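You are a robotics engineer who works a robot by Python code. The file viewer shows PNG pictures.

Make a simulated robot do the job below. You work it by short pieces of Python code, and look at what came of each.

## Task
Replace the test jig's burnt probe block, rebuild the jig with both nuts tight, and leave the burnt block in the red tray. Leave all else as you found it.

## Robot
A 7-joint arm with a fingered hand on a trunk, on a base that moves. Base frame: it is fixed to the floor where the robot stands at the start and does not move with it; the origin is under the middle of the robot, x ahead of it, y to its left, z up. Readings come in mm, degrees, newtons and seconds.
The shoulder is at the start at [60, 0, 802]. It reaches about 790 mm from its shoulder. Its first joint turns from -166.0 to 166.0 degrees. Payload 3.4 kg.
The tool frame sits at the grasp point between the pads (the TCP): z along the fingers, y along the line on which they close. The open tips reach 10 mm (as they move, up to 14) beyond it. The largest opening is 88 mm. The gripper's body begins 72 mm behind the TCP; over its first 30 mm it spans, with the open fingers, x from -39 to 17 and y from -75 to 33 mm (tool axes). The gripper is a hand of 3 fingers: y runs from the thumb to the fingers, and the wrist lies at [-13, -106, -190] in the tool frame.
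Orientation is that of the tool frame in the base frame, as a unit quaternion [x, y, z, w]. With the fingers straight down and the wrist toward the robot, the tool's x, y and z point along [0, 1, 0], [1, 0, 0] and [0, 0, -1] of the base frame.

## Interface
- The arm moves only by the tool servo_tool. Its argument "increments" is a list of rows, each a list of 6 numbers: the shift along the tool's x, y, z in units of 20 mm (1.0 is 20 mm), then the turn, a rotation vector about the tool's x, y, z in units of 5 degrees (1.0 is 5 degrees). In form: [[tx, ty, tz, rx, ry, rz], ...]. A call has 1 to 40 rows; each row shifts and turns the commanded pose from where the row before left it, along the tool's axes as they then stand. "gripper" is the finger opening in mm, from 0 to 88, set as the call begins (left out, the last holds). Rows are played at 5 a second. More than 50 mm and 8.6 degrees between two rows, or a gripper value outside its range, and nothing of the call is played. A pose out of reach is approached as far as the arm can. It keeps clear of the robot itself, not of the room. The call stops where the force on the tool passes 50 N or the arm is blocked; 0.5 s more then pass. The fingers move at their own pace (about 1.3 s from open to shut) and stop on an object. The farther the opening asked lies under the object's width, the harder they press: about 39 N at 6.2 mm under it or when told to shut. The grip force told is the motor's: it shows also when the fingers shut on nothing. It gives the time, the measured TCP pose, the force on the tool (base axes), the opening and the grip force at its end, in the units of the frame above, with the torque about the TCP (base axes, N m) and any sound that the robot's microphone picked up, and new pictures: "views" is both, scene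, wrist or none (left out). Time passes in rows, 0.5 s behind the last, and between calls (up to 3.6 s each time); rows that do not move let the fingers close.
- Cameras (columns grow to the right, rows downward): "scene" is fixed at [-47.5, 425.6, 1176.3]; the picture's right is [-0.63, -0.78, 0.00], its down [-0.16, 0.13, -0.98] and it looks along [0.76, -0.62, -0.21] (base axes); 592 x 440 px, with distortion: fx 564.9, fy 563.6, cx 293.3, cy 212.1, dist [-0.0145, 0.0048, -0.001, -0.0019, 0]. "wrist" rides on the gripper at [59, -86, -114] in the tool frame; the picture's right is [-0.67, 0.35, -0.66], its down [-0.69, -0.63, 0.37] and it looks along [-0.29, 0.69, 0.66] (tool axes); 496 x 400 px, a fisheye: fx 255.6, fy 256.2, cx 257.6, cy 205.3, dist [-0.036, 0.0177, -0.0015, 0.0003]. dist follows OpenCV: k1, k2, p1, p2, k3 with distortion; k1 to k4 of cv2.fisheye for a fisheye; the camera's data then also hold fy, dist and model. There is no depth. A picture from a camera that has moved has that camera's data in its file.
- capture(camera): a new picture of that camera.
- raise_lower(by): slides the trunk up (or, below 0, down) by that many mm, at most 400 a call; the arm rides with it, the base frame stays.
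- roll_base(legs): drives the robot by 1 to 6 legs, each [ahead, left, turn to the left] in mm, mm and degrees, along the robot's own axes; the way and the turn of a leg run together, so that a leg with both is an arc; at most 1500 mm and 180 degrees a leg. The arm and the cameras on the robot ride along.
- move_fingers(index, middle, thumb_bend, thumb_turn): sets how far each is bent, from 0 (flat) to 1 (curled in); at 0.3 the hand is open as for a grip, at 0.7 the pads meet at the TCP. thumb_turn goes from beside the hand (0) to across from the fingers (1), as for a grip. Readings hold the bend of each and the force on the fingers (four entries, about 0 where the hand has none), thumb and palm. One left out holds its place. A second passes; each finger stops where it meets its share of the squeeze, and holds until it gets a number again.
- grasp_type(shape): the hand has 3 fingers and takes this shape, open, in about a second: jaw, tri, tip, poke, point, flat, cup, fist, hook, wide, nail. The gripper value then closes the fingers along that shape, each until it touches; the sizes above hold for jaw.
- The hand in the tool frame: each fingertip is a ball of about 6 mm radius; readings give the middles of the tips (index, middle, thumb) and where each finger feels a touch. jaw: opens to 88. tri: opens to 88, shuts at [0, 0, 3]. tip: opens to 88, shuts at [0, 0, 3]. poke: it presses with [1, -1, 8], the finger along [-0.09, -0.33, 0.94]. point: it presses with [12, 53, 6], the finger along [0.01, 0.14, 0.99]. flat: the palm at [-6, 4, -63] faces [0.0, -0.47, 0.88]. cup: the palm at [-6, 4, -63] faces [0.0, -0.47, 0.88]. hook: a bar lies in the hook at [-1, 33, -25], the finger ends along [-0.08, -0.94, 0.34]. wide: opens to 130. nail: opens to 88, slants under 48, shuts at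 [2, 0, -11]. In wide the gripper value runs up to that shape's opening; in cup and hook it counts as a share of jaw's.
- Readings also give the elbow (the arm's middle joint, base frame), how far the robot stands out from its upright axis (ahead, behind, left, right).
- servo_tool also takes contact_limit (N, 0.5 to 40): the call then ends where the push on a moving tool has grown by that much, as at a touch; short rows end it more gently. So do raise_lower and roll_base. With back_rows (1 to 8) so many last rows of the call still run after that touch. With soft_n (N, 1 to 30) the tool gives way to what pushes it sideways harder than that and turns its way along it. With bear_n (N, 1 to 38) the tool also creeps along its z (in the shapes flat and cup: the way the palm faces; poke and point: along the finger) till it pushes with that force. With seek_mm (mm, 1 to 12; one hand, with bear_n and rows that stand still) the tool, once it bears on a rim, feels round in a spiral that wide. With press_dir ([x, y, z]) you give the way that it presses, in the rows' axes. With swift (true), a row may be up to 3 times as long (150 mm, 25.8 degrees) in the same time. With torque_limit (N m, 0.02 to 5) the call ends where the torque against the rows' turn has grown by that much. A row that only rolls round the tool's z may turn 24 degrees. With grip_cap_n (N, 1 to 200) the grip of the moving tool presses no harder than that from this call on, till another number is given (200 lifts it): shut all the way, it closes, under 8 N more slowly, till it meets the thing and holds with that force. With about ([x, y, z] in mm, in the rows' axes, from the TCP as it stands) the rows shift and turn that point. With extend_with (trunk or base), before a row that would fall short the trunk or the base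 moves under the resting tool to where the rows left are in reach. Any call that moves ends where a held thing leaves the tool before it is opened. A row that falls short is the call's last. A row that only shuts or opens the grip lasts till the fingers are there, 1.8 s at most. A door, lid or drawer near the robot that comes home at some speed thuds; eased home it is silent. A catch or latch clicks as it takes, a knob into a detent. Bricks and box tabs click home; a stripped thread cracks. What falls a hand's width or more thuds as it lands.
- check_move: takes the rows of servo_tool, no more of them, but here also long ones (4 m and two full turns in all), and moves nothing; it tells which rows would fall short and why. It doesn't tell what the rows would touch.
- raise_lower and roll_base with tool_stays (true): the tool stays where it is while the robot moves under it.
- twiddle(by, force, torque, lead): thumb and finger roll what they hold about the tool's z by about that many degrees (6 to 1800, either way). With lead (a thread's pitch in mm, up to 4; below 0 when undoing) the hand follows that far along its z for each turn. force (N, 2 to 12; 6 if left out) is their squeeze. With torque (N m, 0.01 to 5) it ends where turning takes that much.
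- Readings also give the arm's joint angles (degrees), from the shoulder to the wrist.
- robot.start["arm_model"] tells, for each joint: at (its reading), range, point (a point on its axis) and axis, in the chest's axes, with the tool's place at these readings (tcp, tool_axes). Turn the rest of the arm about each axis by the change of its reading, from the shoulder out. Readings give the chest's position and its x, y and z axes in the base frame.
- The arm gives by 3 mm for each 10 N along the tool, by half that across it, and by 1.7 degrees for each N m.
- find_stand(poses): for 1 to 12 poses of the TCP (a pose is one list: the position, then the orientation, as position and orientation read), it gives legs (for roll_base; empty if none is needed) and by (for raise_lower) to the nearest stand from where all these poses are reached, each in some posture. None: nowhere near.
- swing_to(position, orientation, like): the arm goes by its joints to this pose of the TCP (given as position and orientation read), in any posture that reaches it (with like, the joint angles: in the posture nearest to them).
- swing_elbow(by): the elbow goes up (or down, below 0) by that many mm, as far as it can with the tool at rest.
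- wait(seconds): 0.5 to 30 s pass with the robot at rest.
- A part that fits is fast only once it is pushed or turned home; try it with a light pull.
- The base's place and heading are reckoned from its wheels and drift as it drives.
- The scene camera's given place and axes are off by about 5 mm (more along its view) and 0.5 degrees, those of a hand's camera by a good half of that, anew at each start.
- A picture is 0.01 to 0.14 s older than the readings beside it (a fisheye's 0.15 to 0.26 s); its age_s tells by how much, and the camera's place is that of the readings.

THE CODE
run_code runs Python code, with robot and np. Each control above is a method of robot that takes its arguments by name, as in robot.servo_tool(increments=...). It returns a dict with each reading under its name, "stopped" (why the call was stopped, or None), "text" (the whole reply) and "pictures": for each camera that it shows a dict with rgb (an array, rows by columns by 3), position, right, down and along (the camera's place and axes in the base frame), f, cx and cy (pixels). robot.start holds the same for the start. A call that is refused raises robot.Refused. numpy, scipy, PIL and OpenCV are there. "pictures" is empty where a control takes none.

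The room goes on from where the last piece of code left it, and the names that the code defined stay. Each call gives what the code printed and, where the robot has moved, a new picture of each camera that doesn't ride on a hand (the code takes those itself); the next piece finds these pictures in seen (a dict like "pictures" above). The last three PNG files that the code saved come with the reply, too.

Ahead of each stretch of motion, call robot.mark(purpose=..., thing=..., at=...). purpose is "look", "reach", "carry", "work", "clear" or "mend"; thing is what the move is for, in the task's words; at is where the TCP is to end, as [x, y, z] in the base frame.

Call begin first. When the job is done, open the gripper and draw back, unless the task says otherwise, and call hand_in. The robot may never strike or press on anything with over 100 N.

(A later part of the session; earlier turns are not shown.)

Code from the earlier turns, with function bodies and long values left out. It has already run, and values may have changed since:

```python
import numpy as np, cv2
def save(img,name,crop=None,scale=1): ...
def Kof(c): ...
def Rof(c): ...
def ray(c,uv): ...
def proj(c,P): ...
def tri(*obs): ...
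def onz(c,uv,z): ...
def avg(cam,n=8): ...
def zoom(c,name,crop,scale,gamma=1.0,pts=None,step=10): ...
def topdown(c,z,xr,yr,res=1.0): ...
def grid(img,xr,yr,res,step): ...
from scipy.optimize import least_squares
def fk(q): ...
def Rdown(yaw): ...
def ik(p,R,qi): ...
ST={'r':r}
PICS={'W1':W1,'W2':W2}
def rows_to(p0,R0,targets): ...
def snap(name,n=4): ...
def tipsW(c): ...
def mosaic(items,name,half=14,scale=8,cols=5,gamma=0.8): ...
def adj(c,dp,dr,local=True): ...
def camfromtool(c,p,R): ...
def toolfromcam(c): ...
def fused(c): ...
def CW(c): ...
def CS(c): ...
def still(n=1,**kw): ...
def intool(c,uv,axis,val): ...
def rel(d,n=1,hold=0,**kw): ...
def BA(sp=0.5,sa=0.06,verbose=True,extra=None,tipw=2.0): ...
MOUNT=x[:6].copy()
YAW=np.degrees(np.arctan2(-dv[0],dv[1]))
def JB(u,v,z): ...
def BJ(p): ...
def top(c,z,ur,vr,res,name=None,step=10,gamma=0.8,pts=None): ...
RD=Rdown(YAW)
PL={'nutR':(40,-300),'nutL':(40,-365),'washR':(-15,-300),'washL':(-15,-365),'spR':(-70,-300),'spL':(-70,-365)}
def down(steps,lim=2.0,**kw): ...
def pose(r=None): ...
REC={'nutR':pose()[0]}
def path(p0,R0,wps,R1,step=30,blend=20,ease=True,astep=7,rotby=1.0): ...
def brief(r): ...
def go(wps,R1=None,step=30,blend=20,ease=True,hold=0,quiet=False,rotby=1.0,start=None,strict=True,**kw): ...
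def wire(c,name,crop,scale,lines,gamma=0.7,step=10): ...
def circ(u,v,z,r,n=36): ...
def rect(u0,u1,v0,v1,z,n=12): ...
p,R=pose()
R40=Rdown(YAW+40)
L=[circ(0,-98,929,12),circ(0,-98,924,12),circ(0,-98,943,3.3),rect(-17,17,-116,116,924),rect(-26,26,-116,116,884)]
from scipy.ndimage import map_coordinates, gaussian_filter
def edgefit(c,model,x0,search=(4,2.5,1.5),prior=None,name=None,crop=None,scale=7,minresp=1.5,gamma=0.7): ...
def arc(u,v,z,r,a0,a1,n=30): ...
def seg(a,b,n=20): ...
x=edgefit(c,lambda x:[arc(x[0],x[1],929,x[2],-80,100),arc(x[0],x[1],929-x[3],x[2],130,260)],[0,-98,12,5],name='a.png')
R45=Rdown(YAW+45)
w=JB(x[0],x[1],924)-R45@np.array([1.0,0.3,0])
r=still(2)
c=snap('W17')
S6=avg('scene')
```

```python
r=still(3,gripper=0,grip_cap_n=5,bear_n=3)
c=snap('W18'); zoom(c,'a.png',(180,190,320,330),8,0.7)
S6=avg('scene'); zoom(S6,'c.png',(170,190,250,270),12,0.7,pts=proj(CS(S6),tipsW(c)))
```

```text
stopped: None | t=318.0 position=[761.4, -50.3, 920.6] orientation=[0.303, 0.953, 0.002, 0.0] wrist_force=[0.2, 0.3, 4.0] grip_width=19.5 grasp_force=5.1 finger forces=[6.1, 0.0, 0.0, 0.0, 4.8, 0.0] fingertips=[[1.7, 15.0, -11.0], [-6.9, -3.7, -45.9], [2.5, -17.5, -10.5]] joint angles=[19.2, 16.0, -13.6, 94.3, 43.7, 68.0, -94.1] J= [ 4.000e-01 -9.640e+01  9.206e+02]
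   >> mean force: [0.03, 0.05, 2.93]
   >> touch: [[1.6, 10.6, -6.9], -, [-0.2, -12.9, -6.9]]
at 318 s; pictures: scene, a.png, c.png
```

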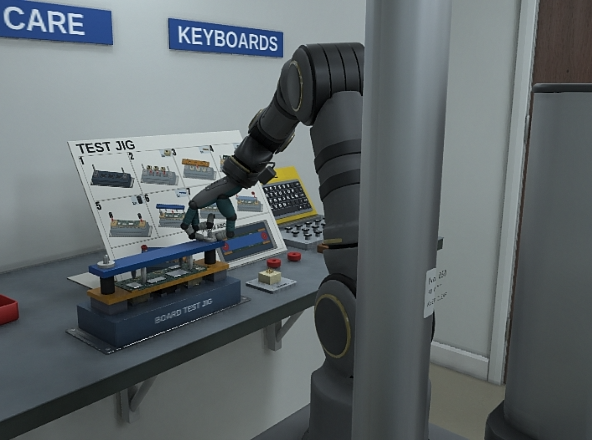

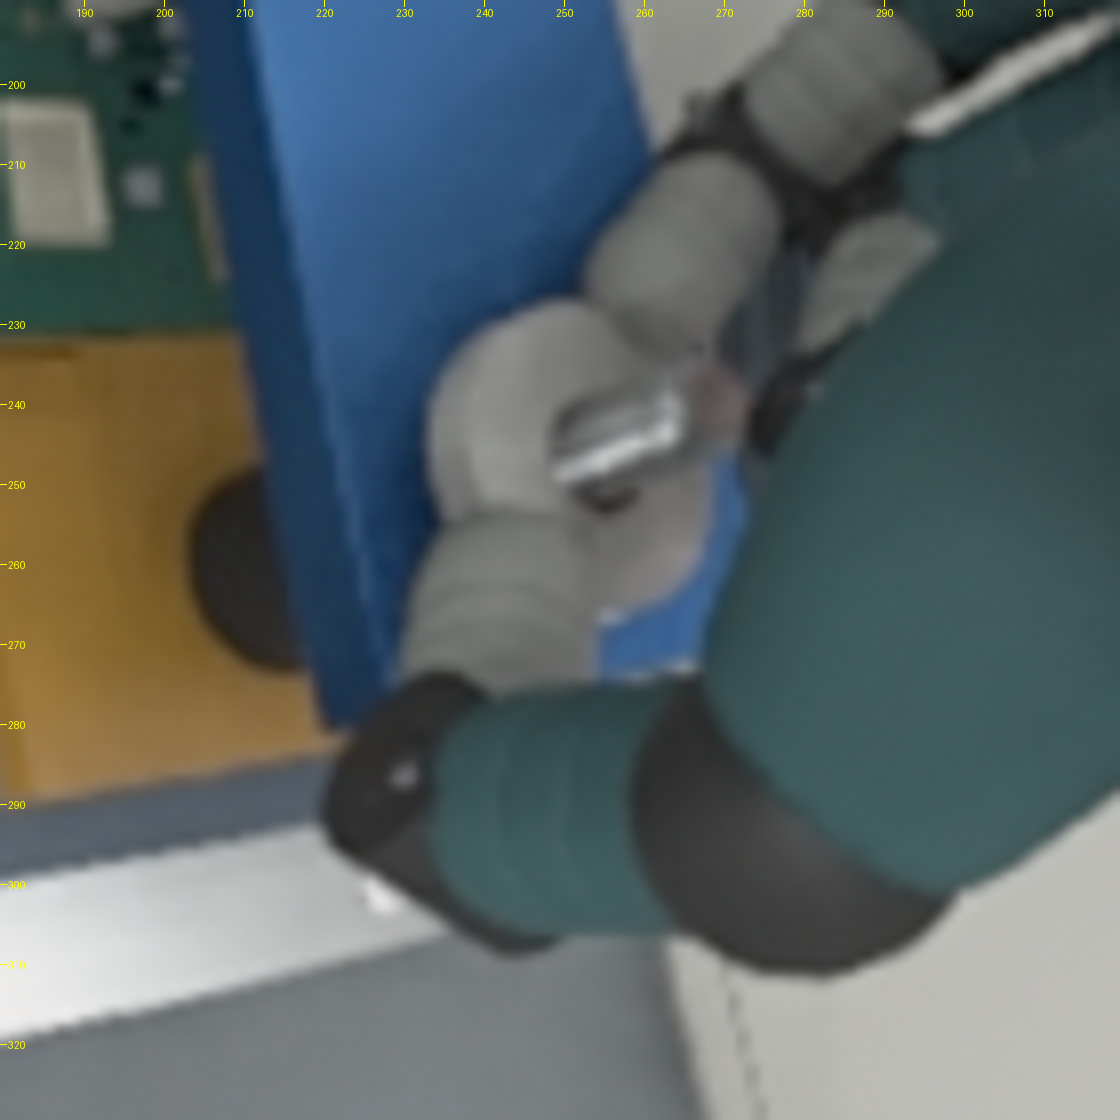

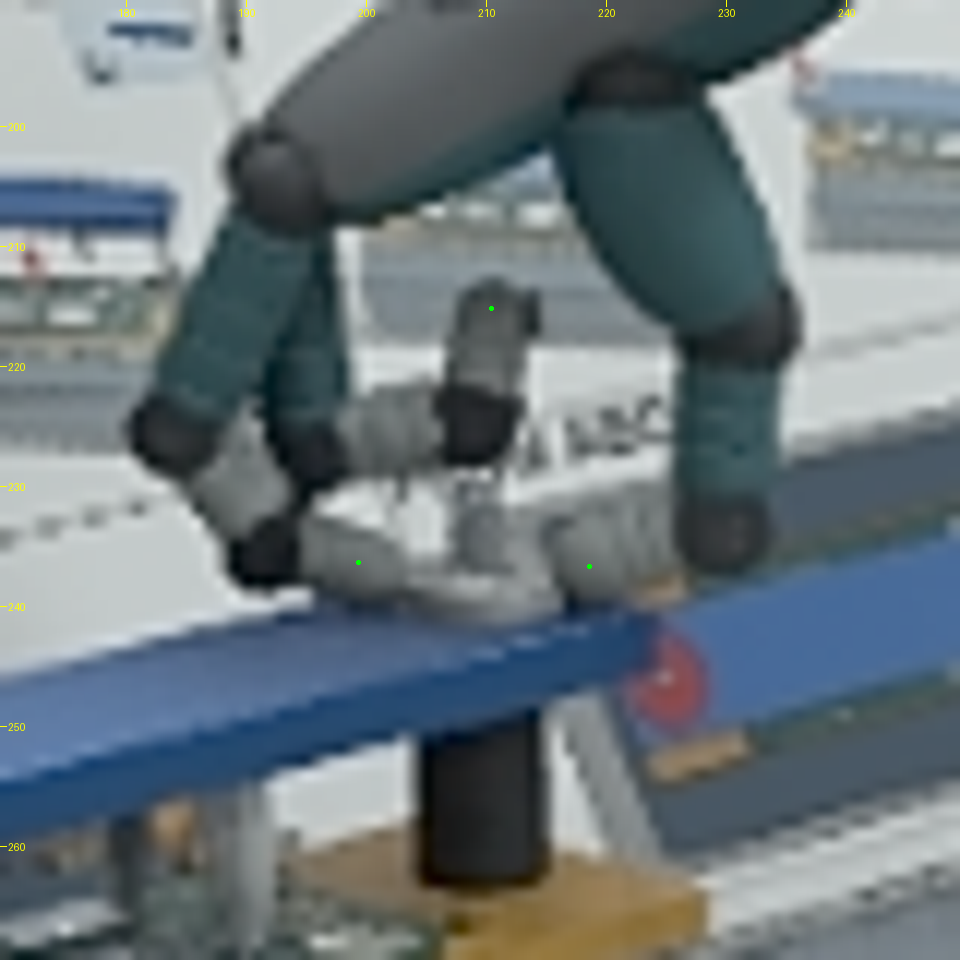

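```python
robot.mark(purpose='carry',thing='right washer',at=JB(*PL['washR'],817).tolist())
r=robot.servo_tool(increments=[[0,0,-s/20,0,0,0] for s in [3,5,6,8,8]]+[[0.]*6]*2); ST['r']=r; brief(r)
c=snap('W19'); zoom(c,'a.png',(180,190,320,330),8,0.7)
S6=avg('scene'); zoom(S6,'c.png',(170,190,250,270),12,0.7,pts=proj(CS(S6),tipsW(c)))
```

```text
stopped: None | t=319.6 position=[761.8, -48.8, 950.5] orientation=[0.303, 0.953, 0.001, 0.001] wrist_force=[0.0, 0.1, 0.3] grip_width=18.6 grasp_force=2.9 finger forces=[3.3, 0.0, 0.0, 0.0, 3.5, 0.0] fingertips=[[2.0, 14.7, -10.2], [-6.9, -3.7, -45.9], [2.5, -17.5, -10.5]] joint angles=[19.0, 14.8, -13.8, 90.4, 42.1, 71.6, -90.5] J= [  1.1 -95.  950.5]
   >> mean force: [0.06, -0.11, 0.2]
   >> touch: [[0.5, 10.7, -6.4], -, [0.4, -12.5, -7.2]]
at 320 s; pictures: scene, a.png, c.png
```

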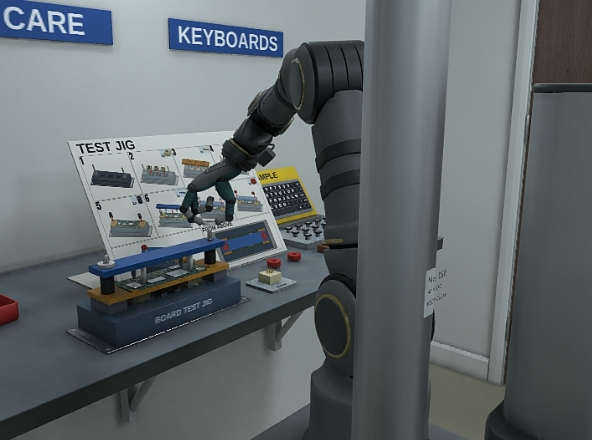

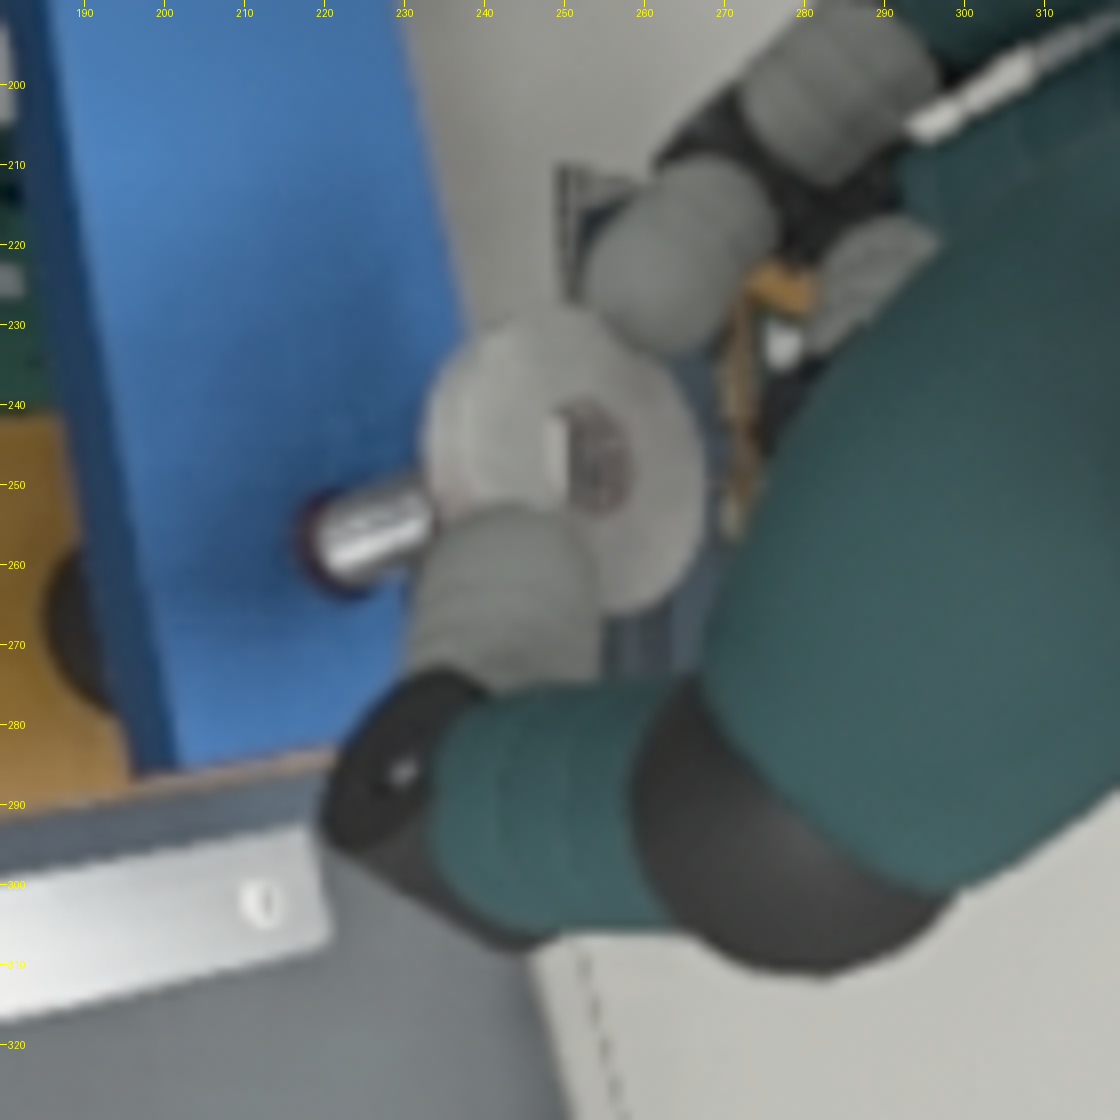

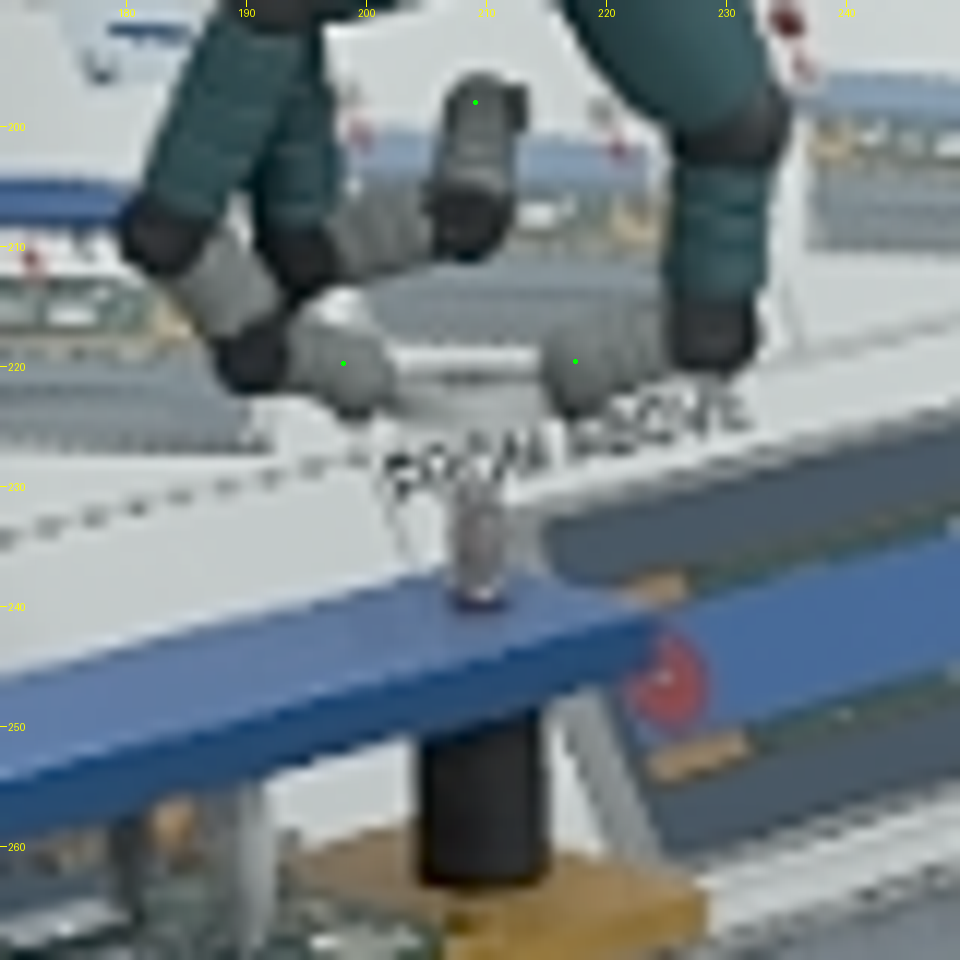

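```python
PL.update(washR=(-50,-305),washL=(-50,-368),spR=(48,-185),spL=(48,-240))
robot.mark(purpose='carry',thing='right washer',at=JB(*PL['washR'],816).tolist())
go([JB(-10,-160,955),JB(*PL['washR'],910),JB(*PL['washR'],828)],RD,step=28,blend=50,rotby=0.7)
r=down([4,4]+[1]*9,2.0)
c=snap('tmp'); print(BJ(fused(c)[0])); zoom(c,'b.png',(100,130,330,330),5,0.8,step=10)
```

```text
stopped: None | t=322.9 position=[747.7, -265.2, 828.9] orientation=[0.64, 0.768, 0.002, -0.001] wrist_force=[0.6, -1.1, -0.6] grip_width=18.6 grasp_force=2.8 finger forces=[2.9, 0.0, 0.0, 0.0, 2.9, 0.0] fingertips=[[2.0, 14.7, -10.2], [-6.9, -3.7, -45.9], [2.5, -17.5, -10.5]] joint angles=[36.9, 30.0, -20.4, 93.7, 56.9, 49.2, -90.0] J= [ -50.5 -305.7  828.9]
   >> touch: [[-0.2, 10.9, -7.4], -, [0.4, -12.7, -7.2]]
   err [-0.1 -0.9  0.4] ang [ 0.23 -0.11  0.35] J [ -50.3 -305.9  828.4]
stopped: stopped in row 9: the force on the tool changed by as much as was asked; the commanded pose now lies on the row's line, as far along as the tool got | t=325.2 position=[746.0, -264.7, 815.9] orientation=[0.64, 0.768, 0.001, 0.0] wrist_force=[0.6, 0.2, 0.8] grip_width=18.6 grasp_force=2.8 finger forces=[3.6, 0.1, 0.0, 0.0, 3.3, 0.1] fingertips=[[2.0, 14.7, -10.2], [-6.9, -3.7, -45.9], [1.7, -17.5, -12.3]] joint angles=[37.6, 31.0, -19.7, 94.5, 58.3, 48.0, -92.0] J= [ -52.1 -304.9  815.9]
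   >> touch: [[-0.1, 10.5, -7.6], -, [-1.3, -12.7, -7.5]]
[ -51.2 -305.9  815.5]
at 325 s; pictures: scene, b.png
```

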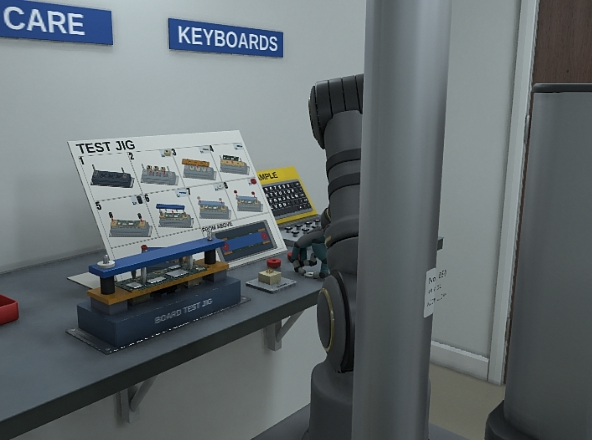

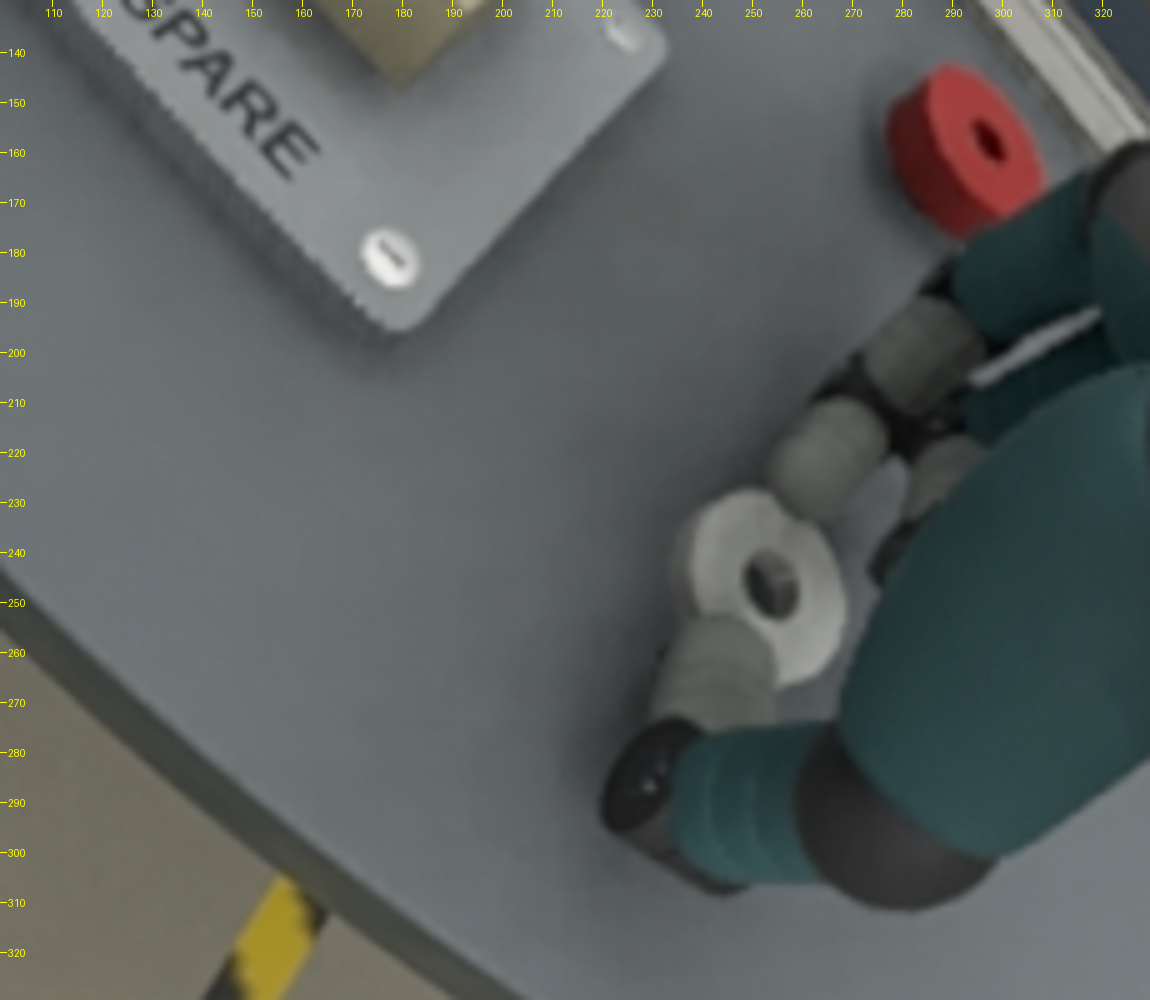

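```python
p,R=pose(); REC['washR']=p
robot.mark(purpose='clear',thing='right washer',at=(p+[0,0,40]).tolist())
still(1,gripper=31)
robot.mark(purpose='reach',thing='left washer',at=JB(0,98,921).tolist())
go([p+[0,0,110],JB(-20,-180,975),JB(0,98,975),JB(0,98,950)],R45,step=34,blend=60,hold=3)
c=snap('W20'); cc=CW(c)
x=edgefit(cc,lambda x:[arc(x[0],x[1],929,12,-80,100),arc(x[0],x[1],924,12,130,260)],[0,98],name='a.png')
```

```text
stopped: None | t=326.4 position=[747.5, -263.7, 816.3] orientation=[0.64, 0.768, 0.002, 0.0] wrist_force=[0.0, -0.6, 1.1] grip_width=32.4 grasp_force=0.0 finger forces=[0.6, 0.1, 0.0, 0.1, 0.0, 0.0] fingertips=[[0.8, 22.8, -11.0], [-7.0, -3.2, -41.2], [0.9, -22.4, -10.9]] joint angles=[37.5, 31.0, -19.6, 94.6, 58.3, 47.9, -92.0] J= [ -50.4 -304.2  816.3]
   >> mean force: [-0.05, -0.18, 0.9]
   >> touch: [[3.6, 20.7, -4.8], -, -]
stopped: None | t=330.9 position=[727.8, 141.1, 950.9] orientation=[0.303, 0.953, 0.0, 0.001] wrist_force=[-0.2, 0.5, 0.3] grip_width=31.7 grasp_force=0.0 finger forces=[0.0, 0.1, 0.0, 0.1, 0.0, 0.1] fingertips=[[1.0, 20.7, -10.0], [-7.9, -3.4, -40.5], [0.9, -22.4, -10.9]] joint angles=[4.0, 1.7, 1.8, 106.0, 34.8, 51.3, -65.1] J= [7.000e-01 9.790e+01 9.509e+02]
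   >> mean force: [0.08, -0.21, -0.15]
   err [2.  0.3 1.1] ang [-0.05 -0.09 -0.24] J [  2.   97.9 951.1]
   fit [ 1.14 99.78] n 54 / 60 med 0.23
at 331 s; pictures: scene, a.png
```

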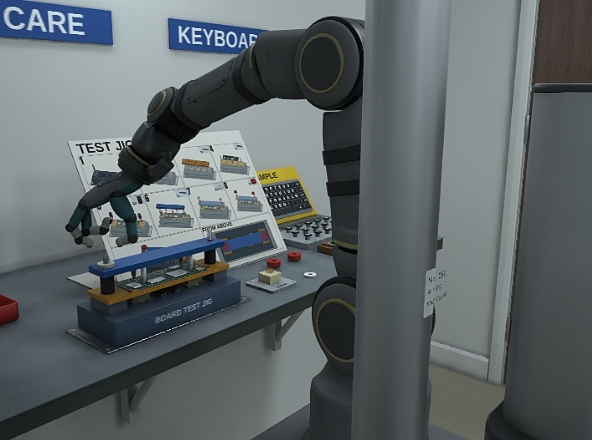

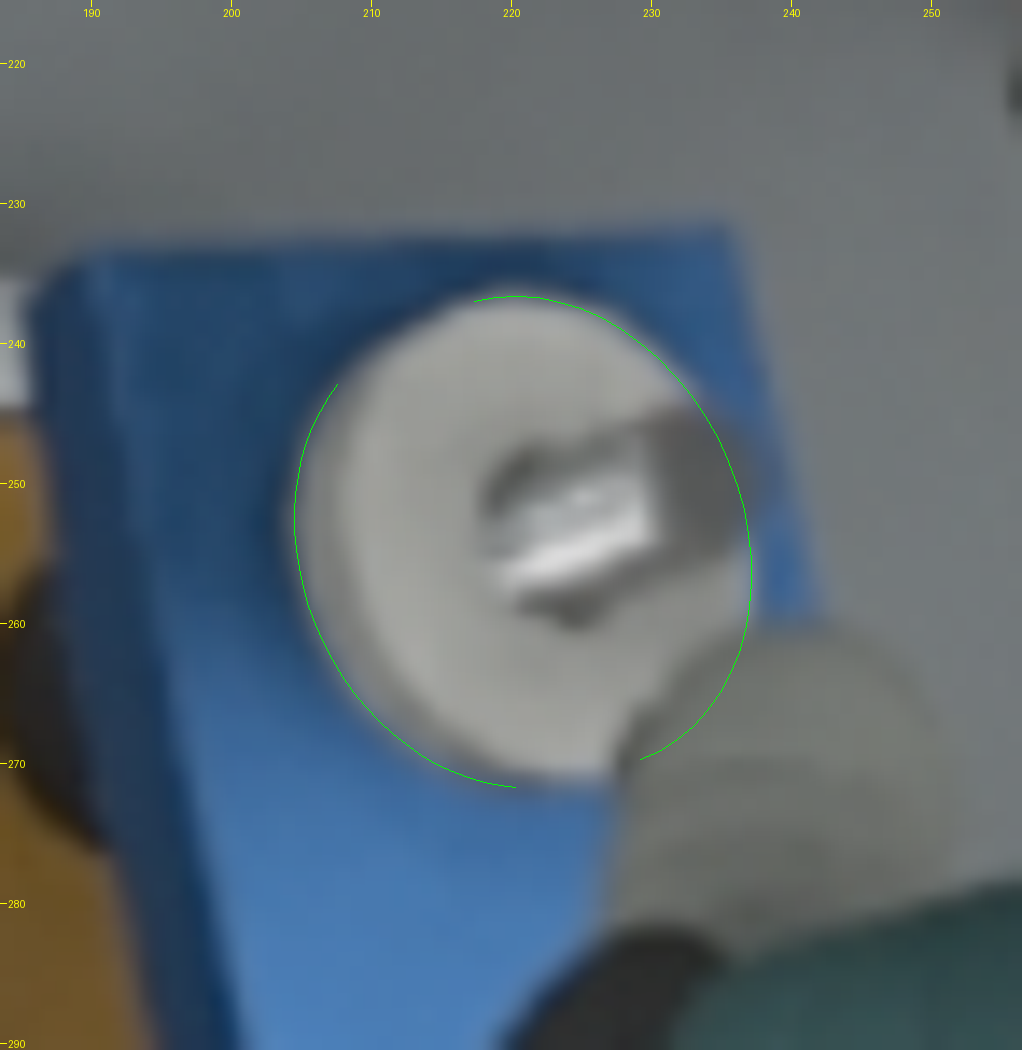

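```python
def toolcam(c): return adj(camfromtool(c,np.zeros(3),np.eye(3)),MOUNT[:3],MOUNT[3:])
def tarc(x,y,z,r,a0,a1,n=30):
    a=np.radians(np.linspace(a0,a1,n)); return np.c_[x+r*np.cos(a),y+r*np.sin(a),np.full(n,float(z))]
ct=toolcam(PICS['tmp'])
xx=edgefit(ct,lambda x:[tarc(x[0],x[1],-9.2,12,-40,60),tarc(x[0],x[1],-9.2,12,120,240),tarc(x[0],x[1],-9.2,x[2],0,360)],[1,-1,4.2],name='a.png')
ct=toolcam(PICS['W17'])
xx=edgefit(ct,lambda x:[tarc(x[0],x[1],-9.2,12,30,130),tarc(x[0],x[1],-9.2,12,180,250),tarc(x[0],x[1],-4.2,12,-60,10)],[1,-1],name='b.png')
```

```text
fit [-0.46 -1.45  4.27] n 90 / 90 med 0.11
   fit [ 0.54 -0.88] n 84 / 90 med 0.09
at 331 s; pictures: a.png, b.png
```

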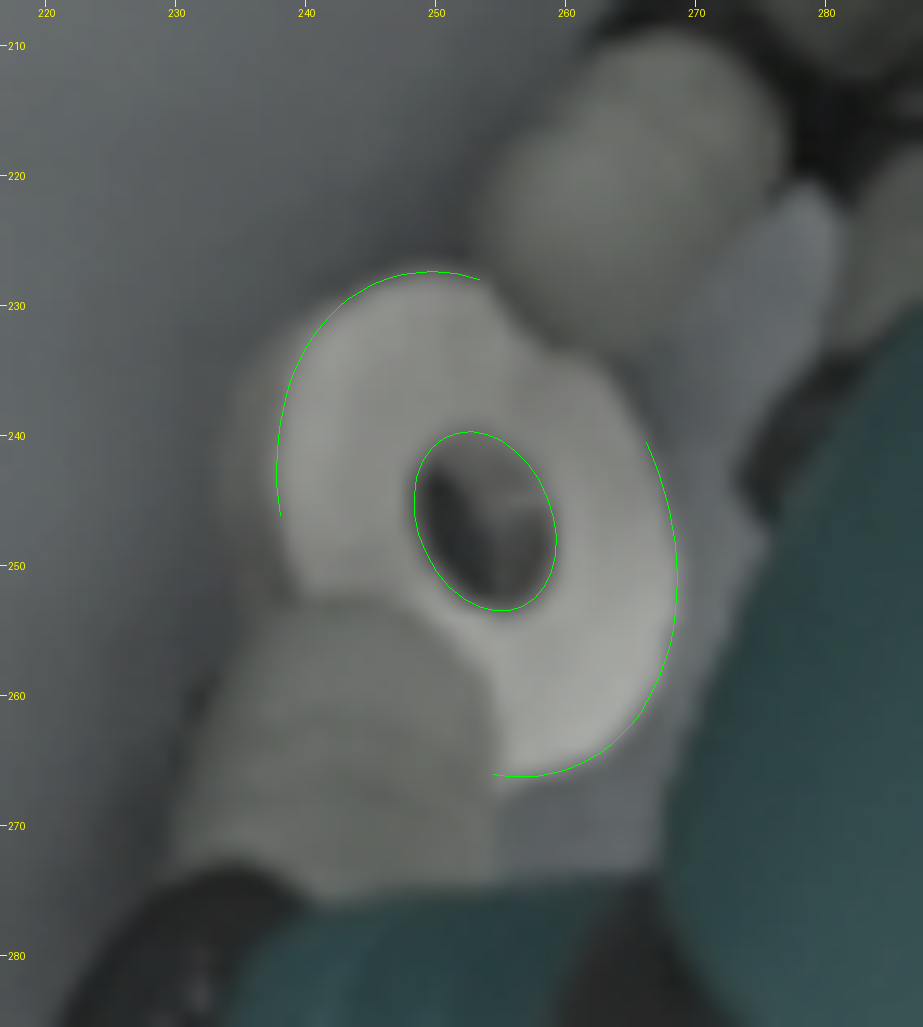

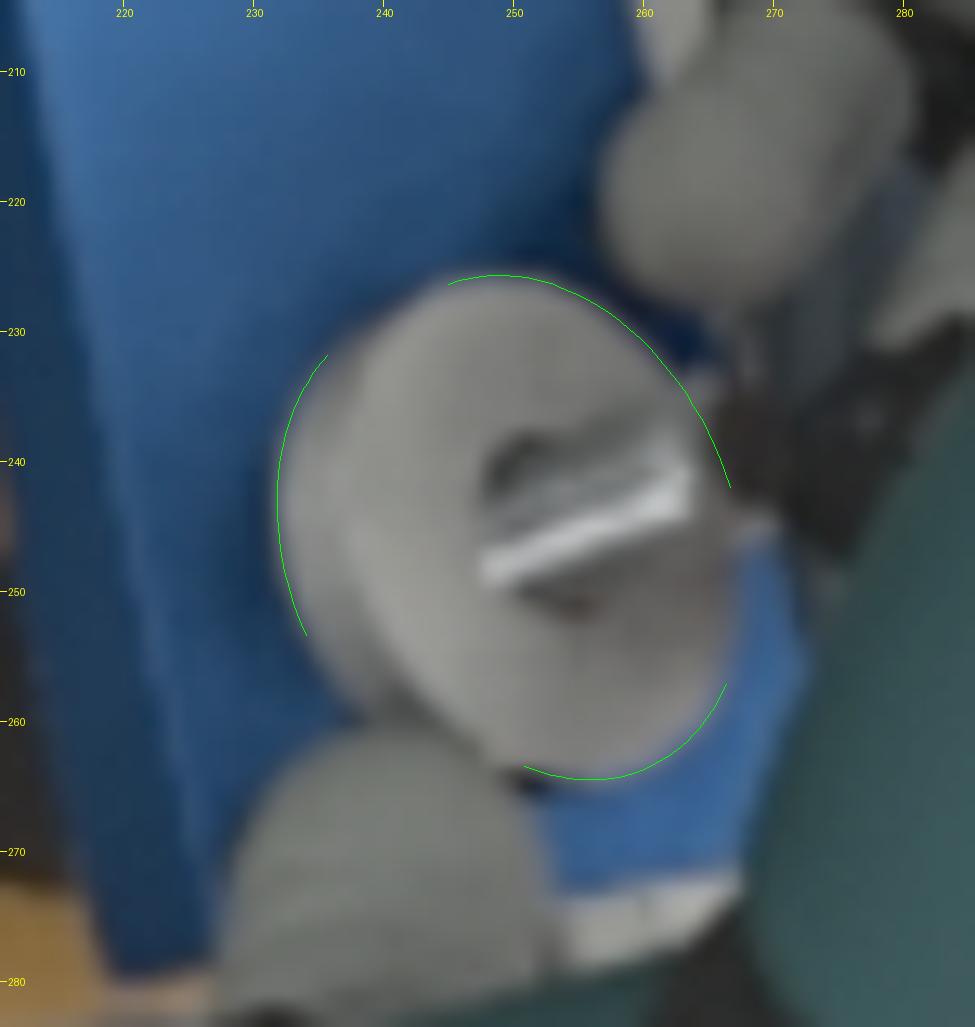

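```python
x=edgefit(cc,lambda x:[arc(x[0],x[1],929.6,12,-50,100),arc(x[0],x[1],924.6,12,130,260)],[1,99])
w=JB(x[0],x[1],924)-R45@np.array([0.8,-0.3,0])
go([[w[0],w[1],940],[w[0],w[1],924]],R45,step=10,hold=0)
r=down([1]*8,2.5)
c=snap('W21'); xx=edgefit(toolcam(c),lambda x:[tarc(x[0],x[1],-9.2,12,30,130),tarc(x[0],x[1],-9.2,12,180,250),tarc(x[0],x[1],-4.2,12,-60,10)],[1,-1],name='b.png')
assert r['stopped'] and abs(r['position'][2]-920.4)<2 and abs(xx[0]-0.8)<1.6
r=still(3,gripper=0,grip_cap_n=5,bear_n=3)
assert 16<r['grip_width']<23
robot.mark(purpose='carry',thing='left washer',at=JB(*PL['washL'],816).tolist())
r=robot.servo_tool(increments=[[0,0,-s/20,0,0,0] for s in [3,5,6,8,8]]+[[0.]*6]*1); ST['r']=r; brief(r)
c=snap('W22'); zoom(c,'a.png',(180,190,320,330),8,0.7)
```

```text
fit [ 0.78 99.58] n 54 / 60 med 0.13
stopped: None | t=332.6 position=[727.1, 142.9, 922.4] orientation=[0.298, 0.955, -0.001, 0.001] wrist_force=[0.3, -0.6, -0.2] grip_width=31.7 grasp_force=0.0 finger forces=[0.0, 0.1, 0.1, 0.0, 0.0, 0.1] fingertips=[[1.0, 20.7, -10.0], [-7.9, -3.4, -40.5], [0.9, -22.4, -10.9]] joint angles=[4.0, 3.1, 2.0, 109.6, 37.3, 47.4, -69.3] J= [3.000e-01 9.980e+01 9.224e+02]
   err [-0.8 -0.3 -1.2] ang [-0.12 -0.07  0.3 ] J [7.000e-01 9.910e+01 9.228e+02]
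stopped: stopped in row 5: the force on the tool changed by as much as was asked; the commanded pose now lies on the row's line, as far along as the tool got | t=334.1 position=[726.7, 142.9, 921.4] orientation=[0.298, 0.955, -0.001, 0.001] wrist_force=[0.4, 0.1, 0.6] grip_width=30.9 grasp_force=0.0 finger forces=[1.6, 0.0, 0.0, 0.0, 0.0, 0.0] fingertips=[[1.0, 20.9, -11.2], [-7.9, -3.4, -40.5], [0.9, -22.4, -10.9]] joint angles=[4.1, 3.1, 2.0, 109.8, 37.6, 47.1, -69.6] J= [-1.000e-01  9.990e+01  9.214e+02]
   >> touch: [[4.2, 19.4, -4.2], -, -]
   fit [ 0.31 -0.87] n 83 / 90 med 0.11
stopped: None | t=335.9 position=[726.8, 143.0, 921.3] orientation=[0.298, 0.955, -0.001, 0.001] wrist_force=[0.0, 0.5, 3.8] grip_width=18.9 grasp_force=5.0 finger forces=[6.3, 0.0, 0.1, 0.1, 5.0, 0.1] fingertips=[[1.9, 15.4, -10.8], [-7.1, -3.2, -44.7], [1.0, -17.0, -11.4]] joint angles=[4.1, 3.2, 2.0, 109.8, 37.6, 47.1, -69.7] J= [  0.   99.9 921.3]
   >> mean force: [-0.06, 0.53, 2.75]
   >> touch: [[2.0, 10.8, -6.7], -, [0.4, -12.7, -8.2]]
stopped: None | t=337.5 position=[726.5, 141.5, 948.5] orientation=[0.298, 0.955, -0.001, 0.001] wrist_force=[-0.4, -0.1, 0.0] grip_width=18.6 grasp_force=3.3 finger forces=[2.5, 0.0, 0.0, 0.0, 2.8, 0.0] fingertips=[[1.7, 15.3, -10.5], [-7.1, -3.2, -44.7], [2.0, -16.6, -10.6]] joint angles=[3.9, 1.5, 1.9, 106.4, 35.0, 51.2, -65.6] J= [-5.000e-01  9.850e+01  9.485e+02]
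   >> touch: [[0.4, 10.9, -6.8], -, [0.5, -12.6, -5.8]]
at 338 s; pictures: scene, b.png, a.png
```

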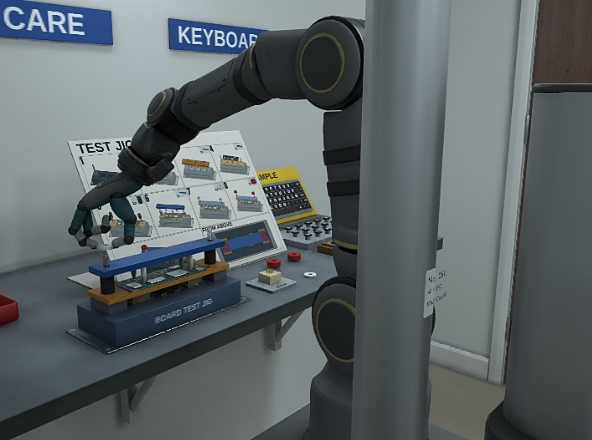

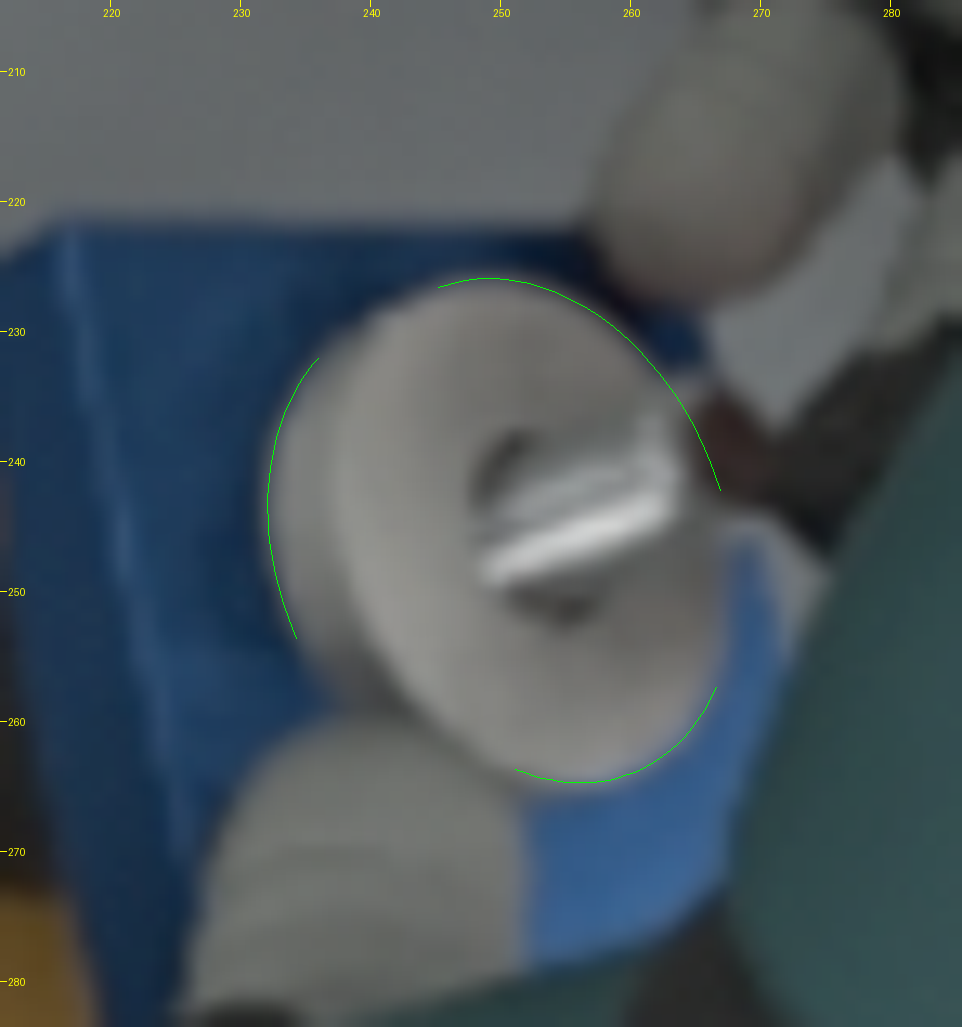

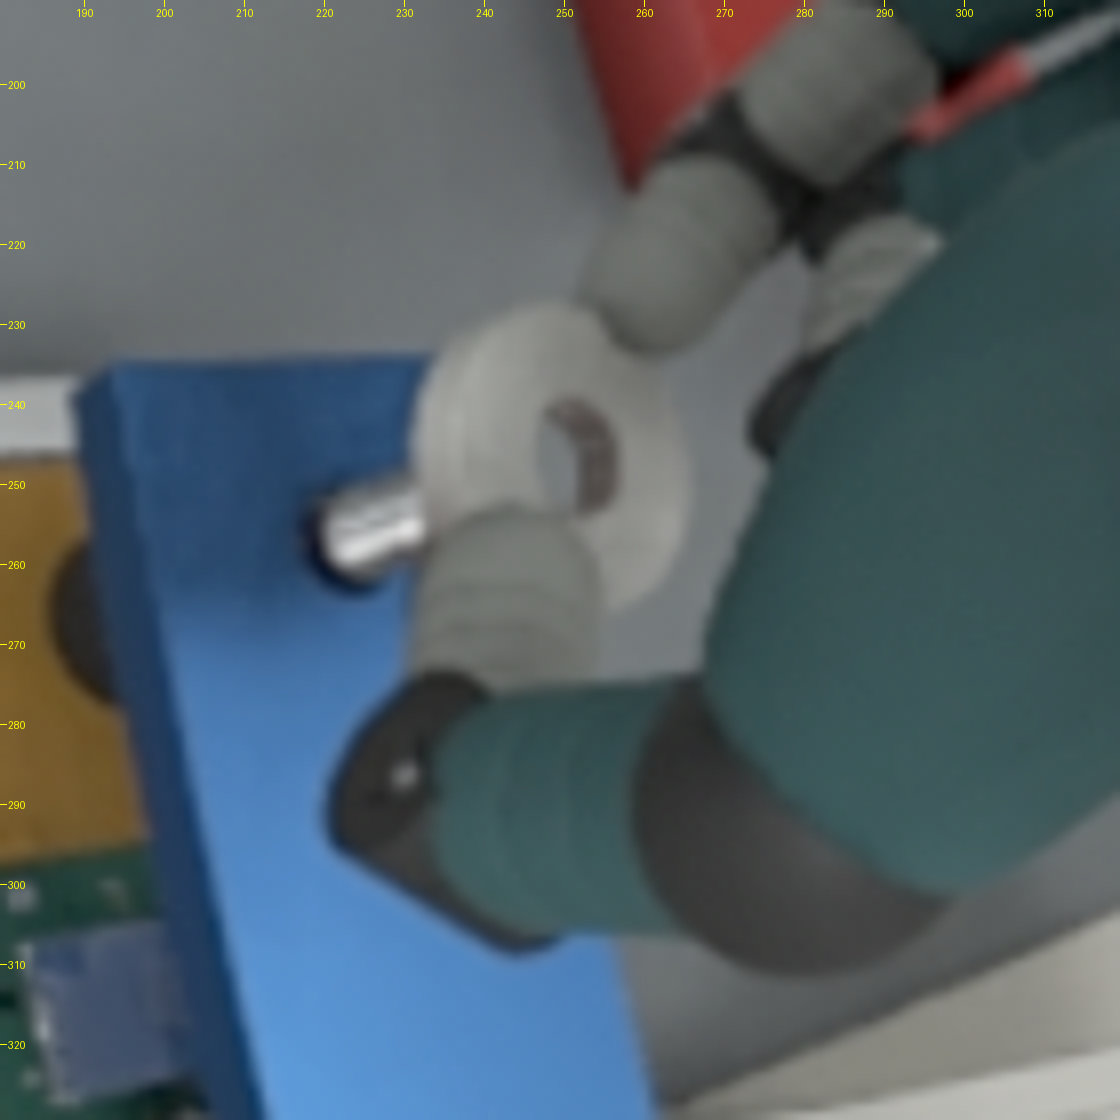

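```python
go([JB(-15,80,975),JB(-30,-200,970),JB(*PL['washL'],920),JB(*PL['washL'],828)],RD,step=30,blend=50,rotby=0.6)
r=down([4,3]+[1]*10,2.0)
c=snap('tmp'); print(BJ(fused(c)[0])); zoom(c,'b.png',(100,130,330,330),5,0.8,step=10)
```

```text
stopped: None | t=342.3 position=[757.7, -325.5, 825.2] orientation=[0.643, 0.765, -0.001, -0.001] wrist_force=[-0.8, 0.1, -0.2] grip_width=18.3 grasp_force=5.1 finger forces=[4.7, 0.0, 0.0, 0.0, 4.9, 0.1] fingertips=[[1.7, 15.3, -10.5], [-7.8, -1.3, -48.5], [2.0, -16.6, -10.6]] joint angles=[45.8, 40.9, -17.0, 76.0, 53.4, 55.3, -86.2] J= [ -51.1 -366.8  825.2]
   >> touch: [[1.6, 10.7, -6.1], -, [0.5, -12.7, -6.0]]
   err [-0.1  0.1 -2.2] ang [-0.02  0.16 -0.13] J [ -50.  -367.9  825.8]
stopped: stopped in row 7: the force on the tool changed by as much as was asked; the commanded pose now lies on the row's line, as far along as the tool got | t=344.2 position=[757.5, -326.5, 817.7] orientation=[0.643, 0.765, -0.001, -0.002] wrist_force=[1.1, 1.0, 1.9] grip_width=18.3 grasp_force=4.9 finger forces=[4.8, 0.1, 0.0, 0.0, 4.5, 0.0] fingertips=[[1.7, 15.3, -10.5], [-7.8, -1.3, -48.5], [2.0, -16.6, -10.6]] joint angles=[46.2, 41.3, -16.5, 76.9, 54.0, 54.4, -87.5] J= [ -51.5 -367.7  817.7]
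   >> touch: [[0.7, 11.0, -6.7], -, [0.3, -12.6, -6.2]]
[ -51.3 -368.   817.1]
at 344 s; pictures: scene, b.png
```

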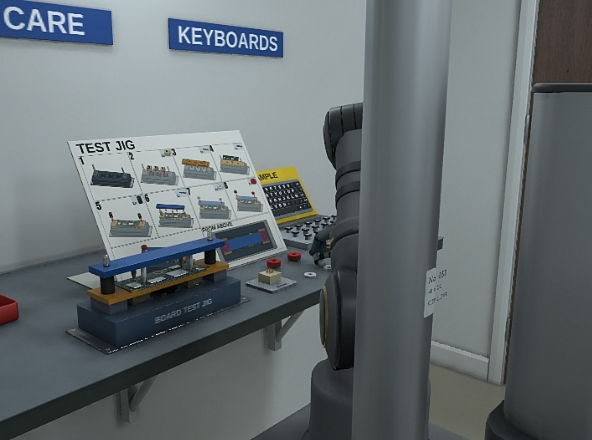

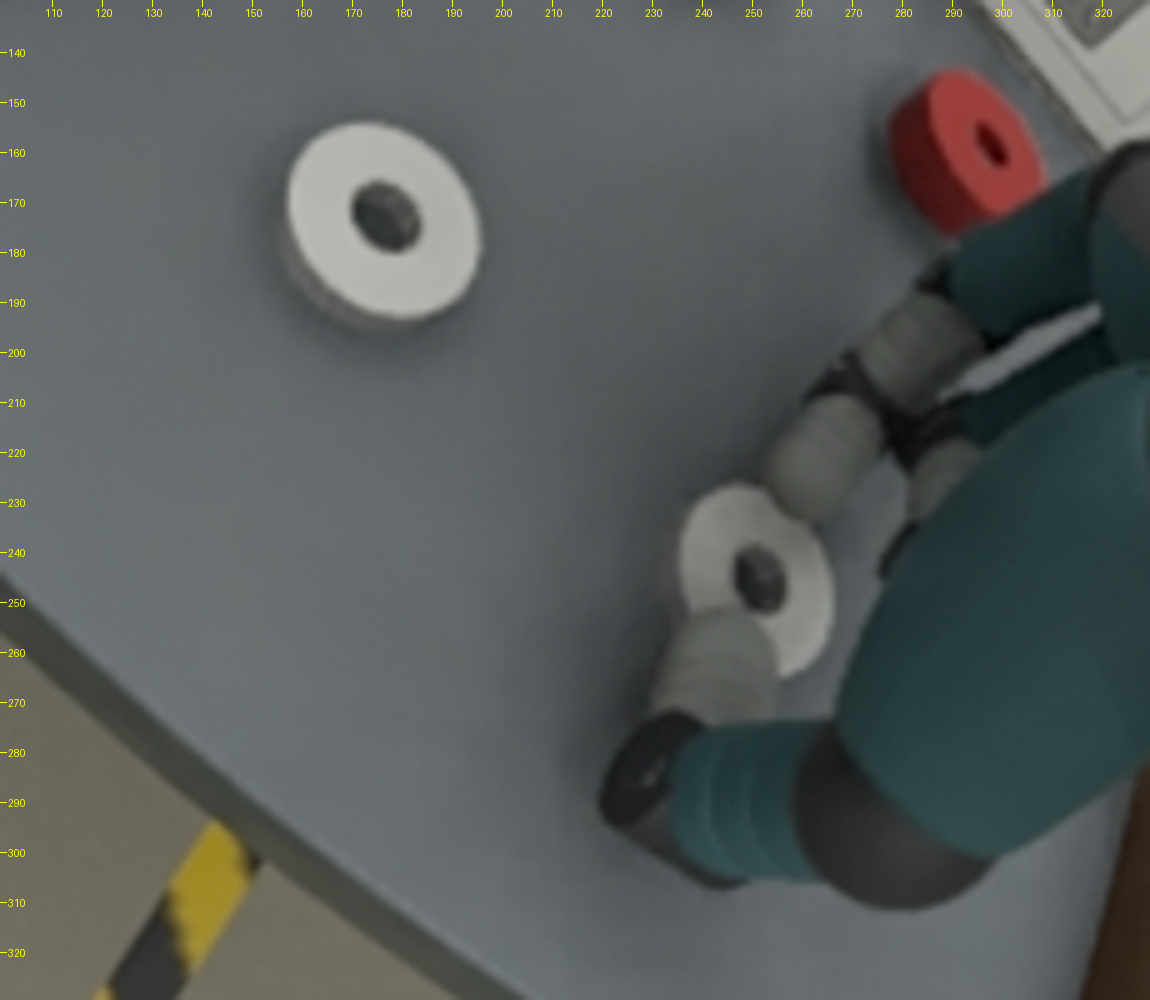

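```python
p,R=pose(); REC['washL']=p
robot.mark(purpose='clear',thing='left washer',at=(p+[0,0,40]).tolist())
still(1,gripper=31)
robot.mark(purpose='reach',thing='blue bar',at=JB(0,0,922).tolist())
go([p+[0,0,100],JB(-30,-230,970)],RD,step=34,blend=60,quiet=True)
r=robot.grasp_type(shape='jaw'); ST['r']=r
go([JB(0,0,985),JB(0,0,950)],RD,step=30,blend=40,hold=3,gripper=52)
c=snap('W23'); cc=CW(c)
L=[circ(0,-98,924.5,4.2),circ(0,98,924.5,4.2),circ(0,-98,943,3.2),circ(0,98,943,3.2),rect(-17,17,-115,115,924.5),rect(-26,26,-116,116,884)]
wire(cc,'a.png',(60,110,400,400),3.5,L)
```

```text
stopped: None | t=345.6 position=[757.3, -326.7, 817.4] orientation=[0.643, 0.765, -0.001, -0.002] wrist_force=[0.6, 1.3, -0.4] grip_width=30.0 grasp_force=0.1 finger forces=[0.0, 0.1, 0.0, 0.0, 0.1, 0.0] fingertips=[[1.6, 21.0, -9.9], [-6.8, -3.2, -41.2], [1.1, -21.9, -11.6]] joint angles=[46.2, 41.2, -16.5, 77.0, 54.0, 54.3, -87.6] J= [ -51.7 -367.9  817.4]
   >> mean force: [0.08, 0.22, 0.66]
   err [1.2 0.7 1.6] ang [-0.04  0.19 -0.17] J [ -28.7 -229.5  971.6]
stopped: None | t=352.1 position=[742.6, 44.1, 948.5] orientation=[0.641, 0.767, 0.002, 0.0] wrist_force=[0.6, 0.5, 0.3] grip_width=52.2 grasp_force=0.1 finger forces=[0.0, 0.0, 0.0, 0.0, 0.0, 0.0] fingertips=[[4.9, 31.9, 2.4], [-9.2, 31.8, 3.0], [0.0, -33.3, 2.4]] joint angles=[9.7, -6.7, 1.7, 115.4, 10.4, 34.9, -15.8] J= [-1.600e+00 -2.000e-01  9.485e+02]
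   >> mean force: [-0.21, 0.03, -0.51]
   err [-0.9 -1.1 -1.4] ang [ 0.19 -0.15  0.23] J [-1.100e+00 -9.000e-01  9.486e+02]
at 352 s; pictures: scene, a.png
```

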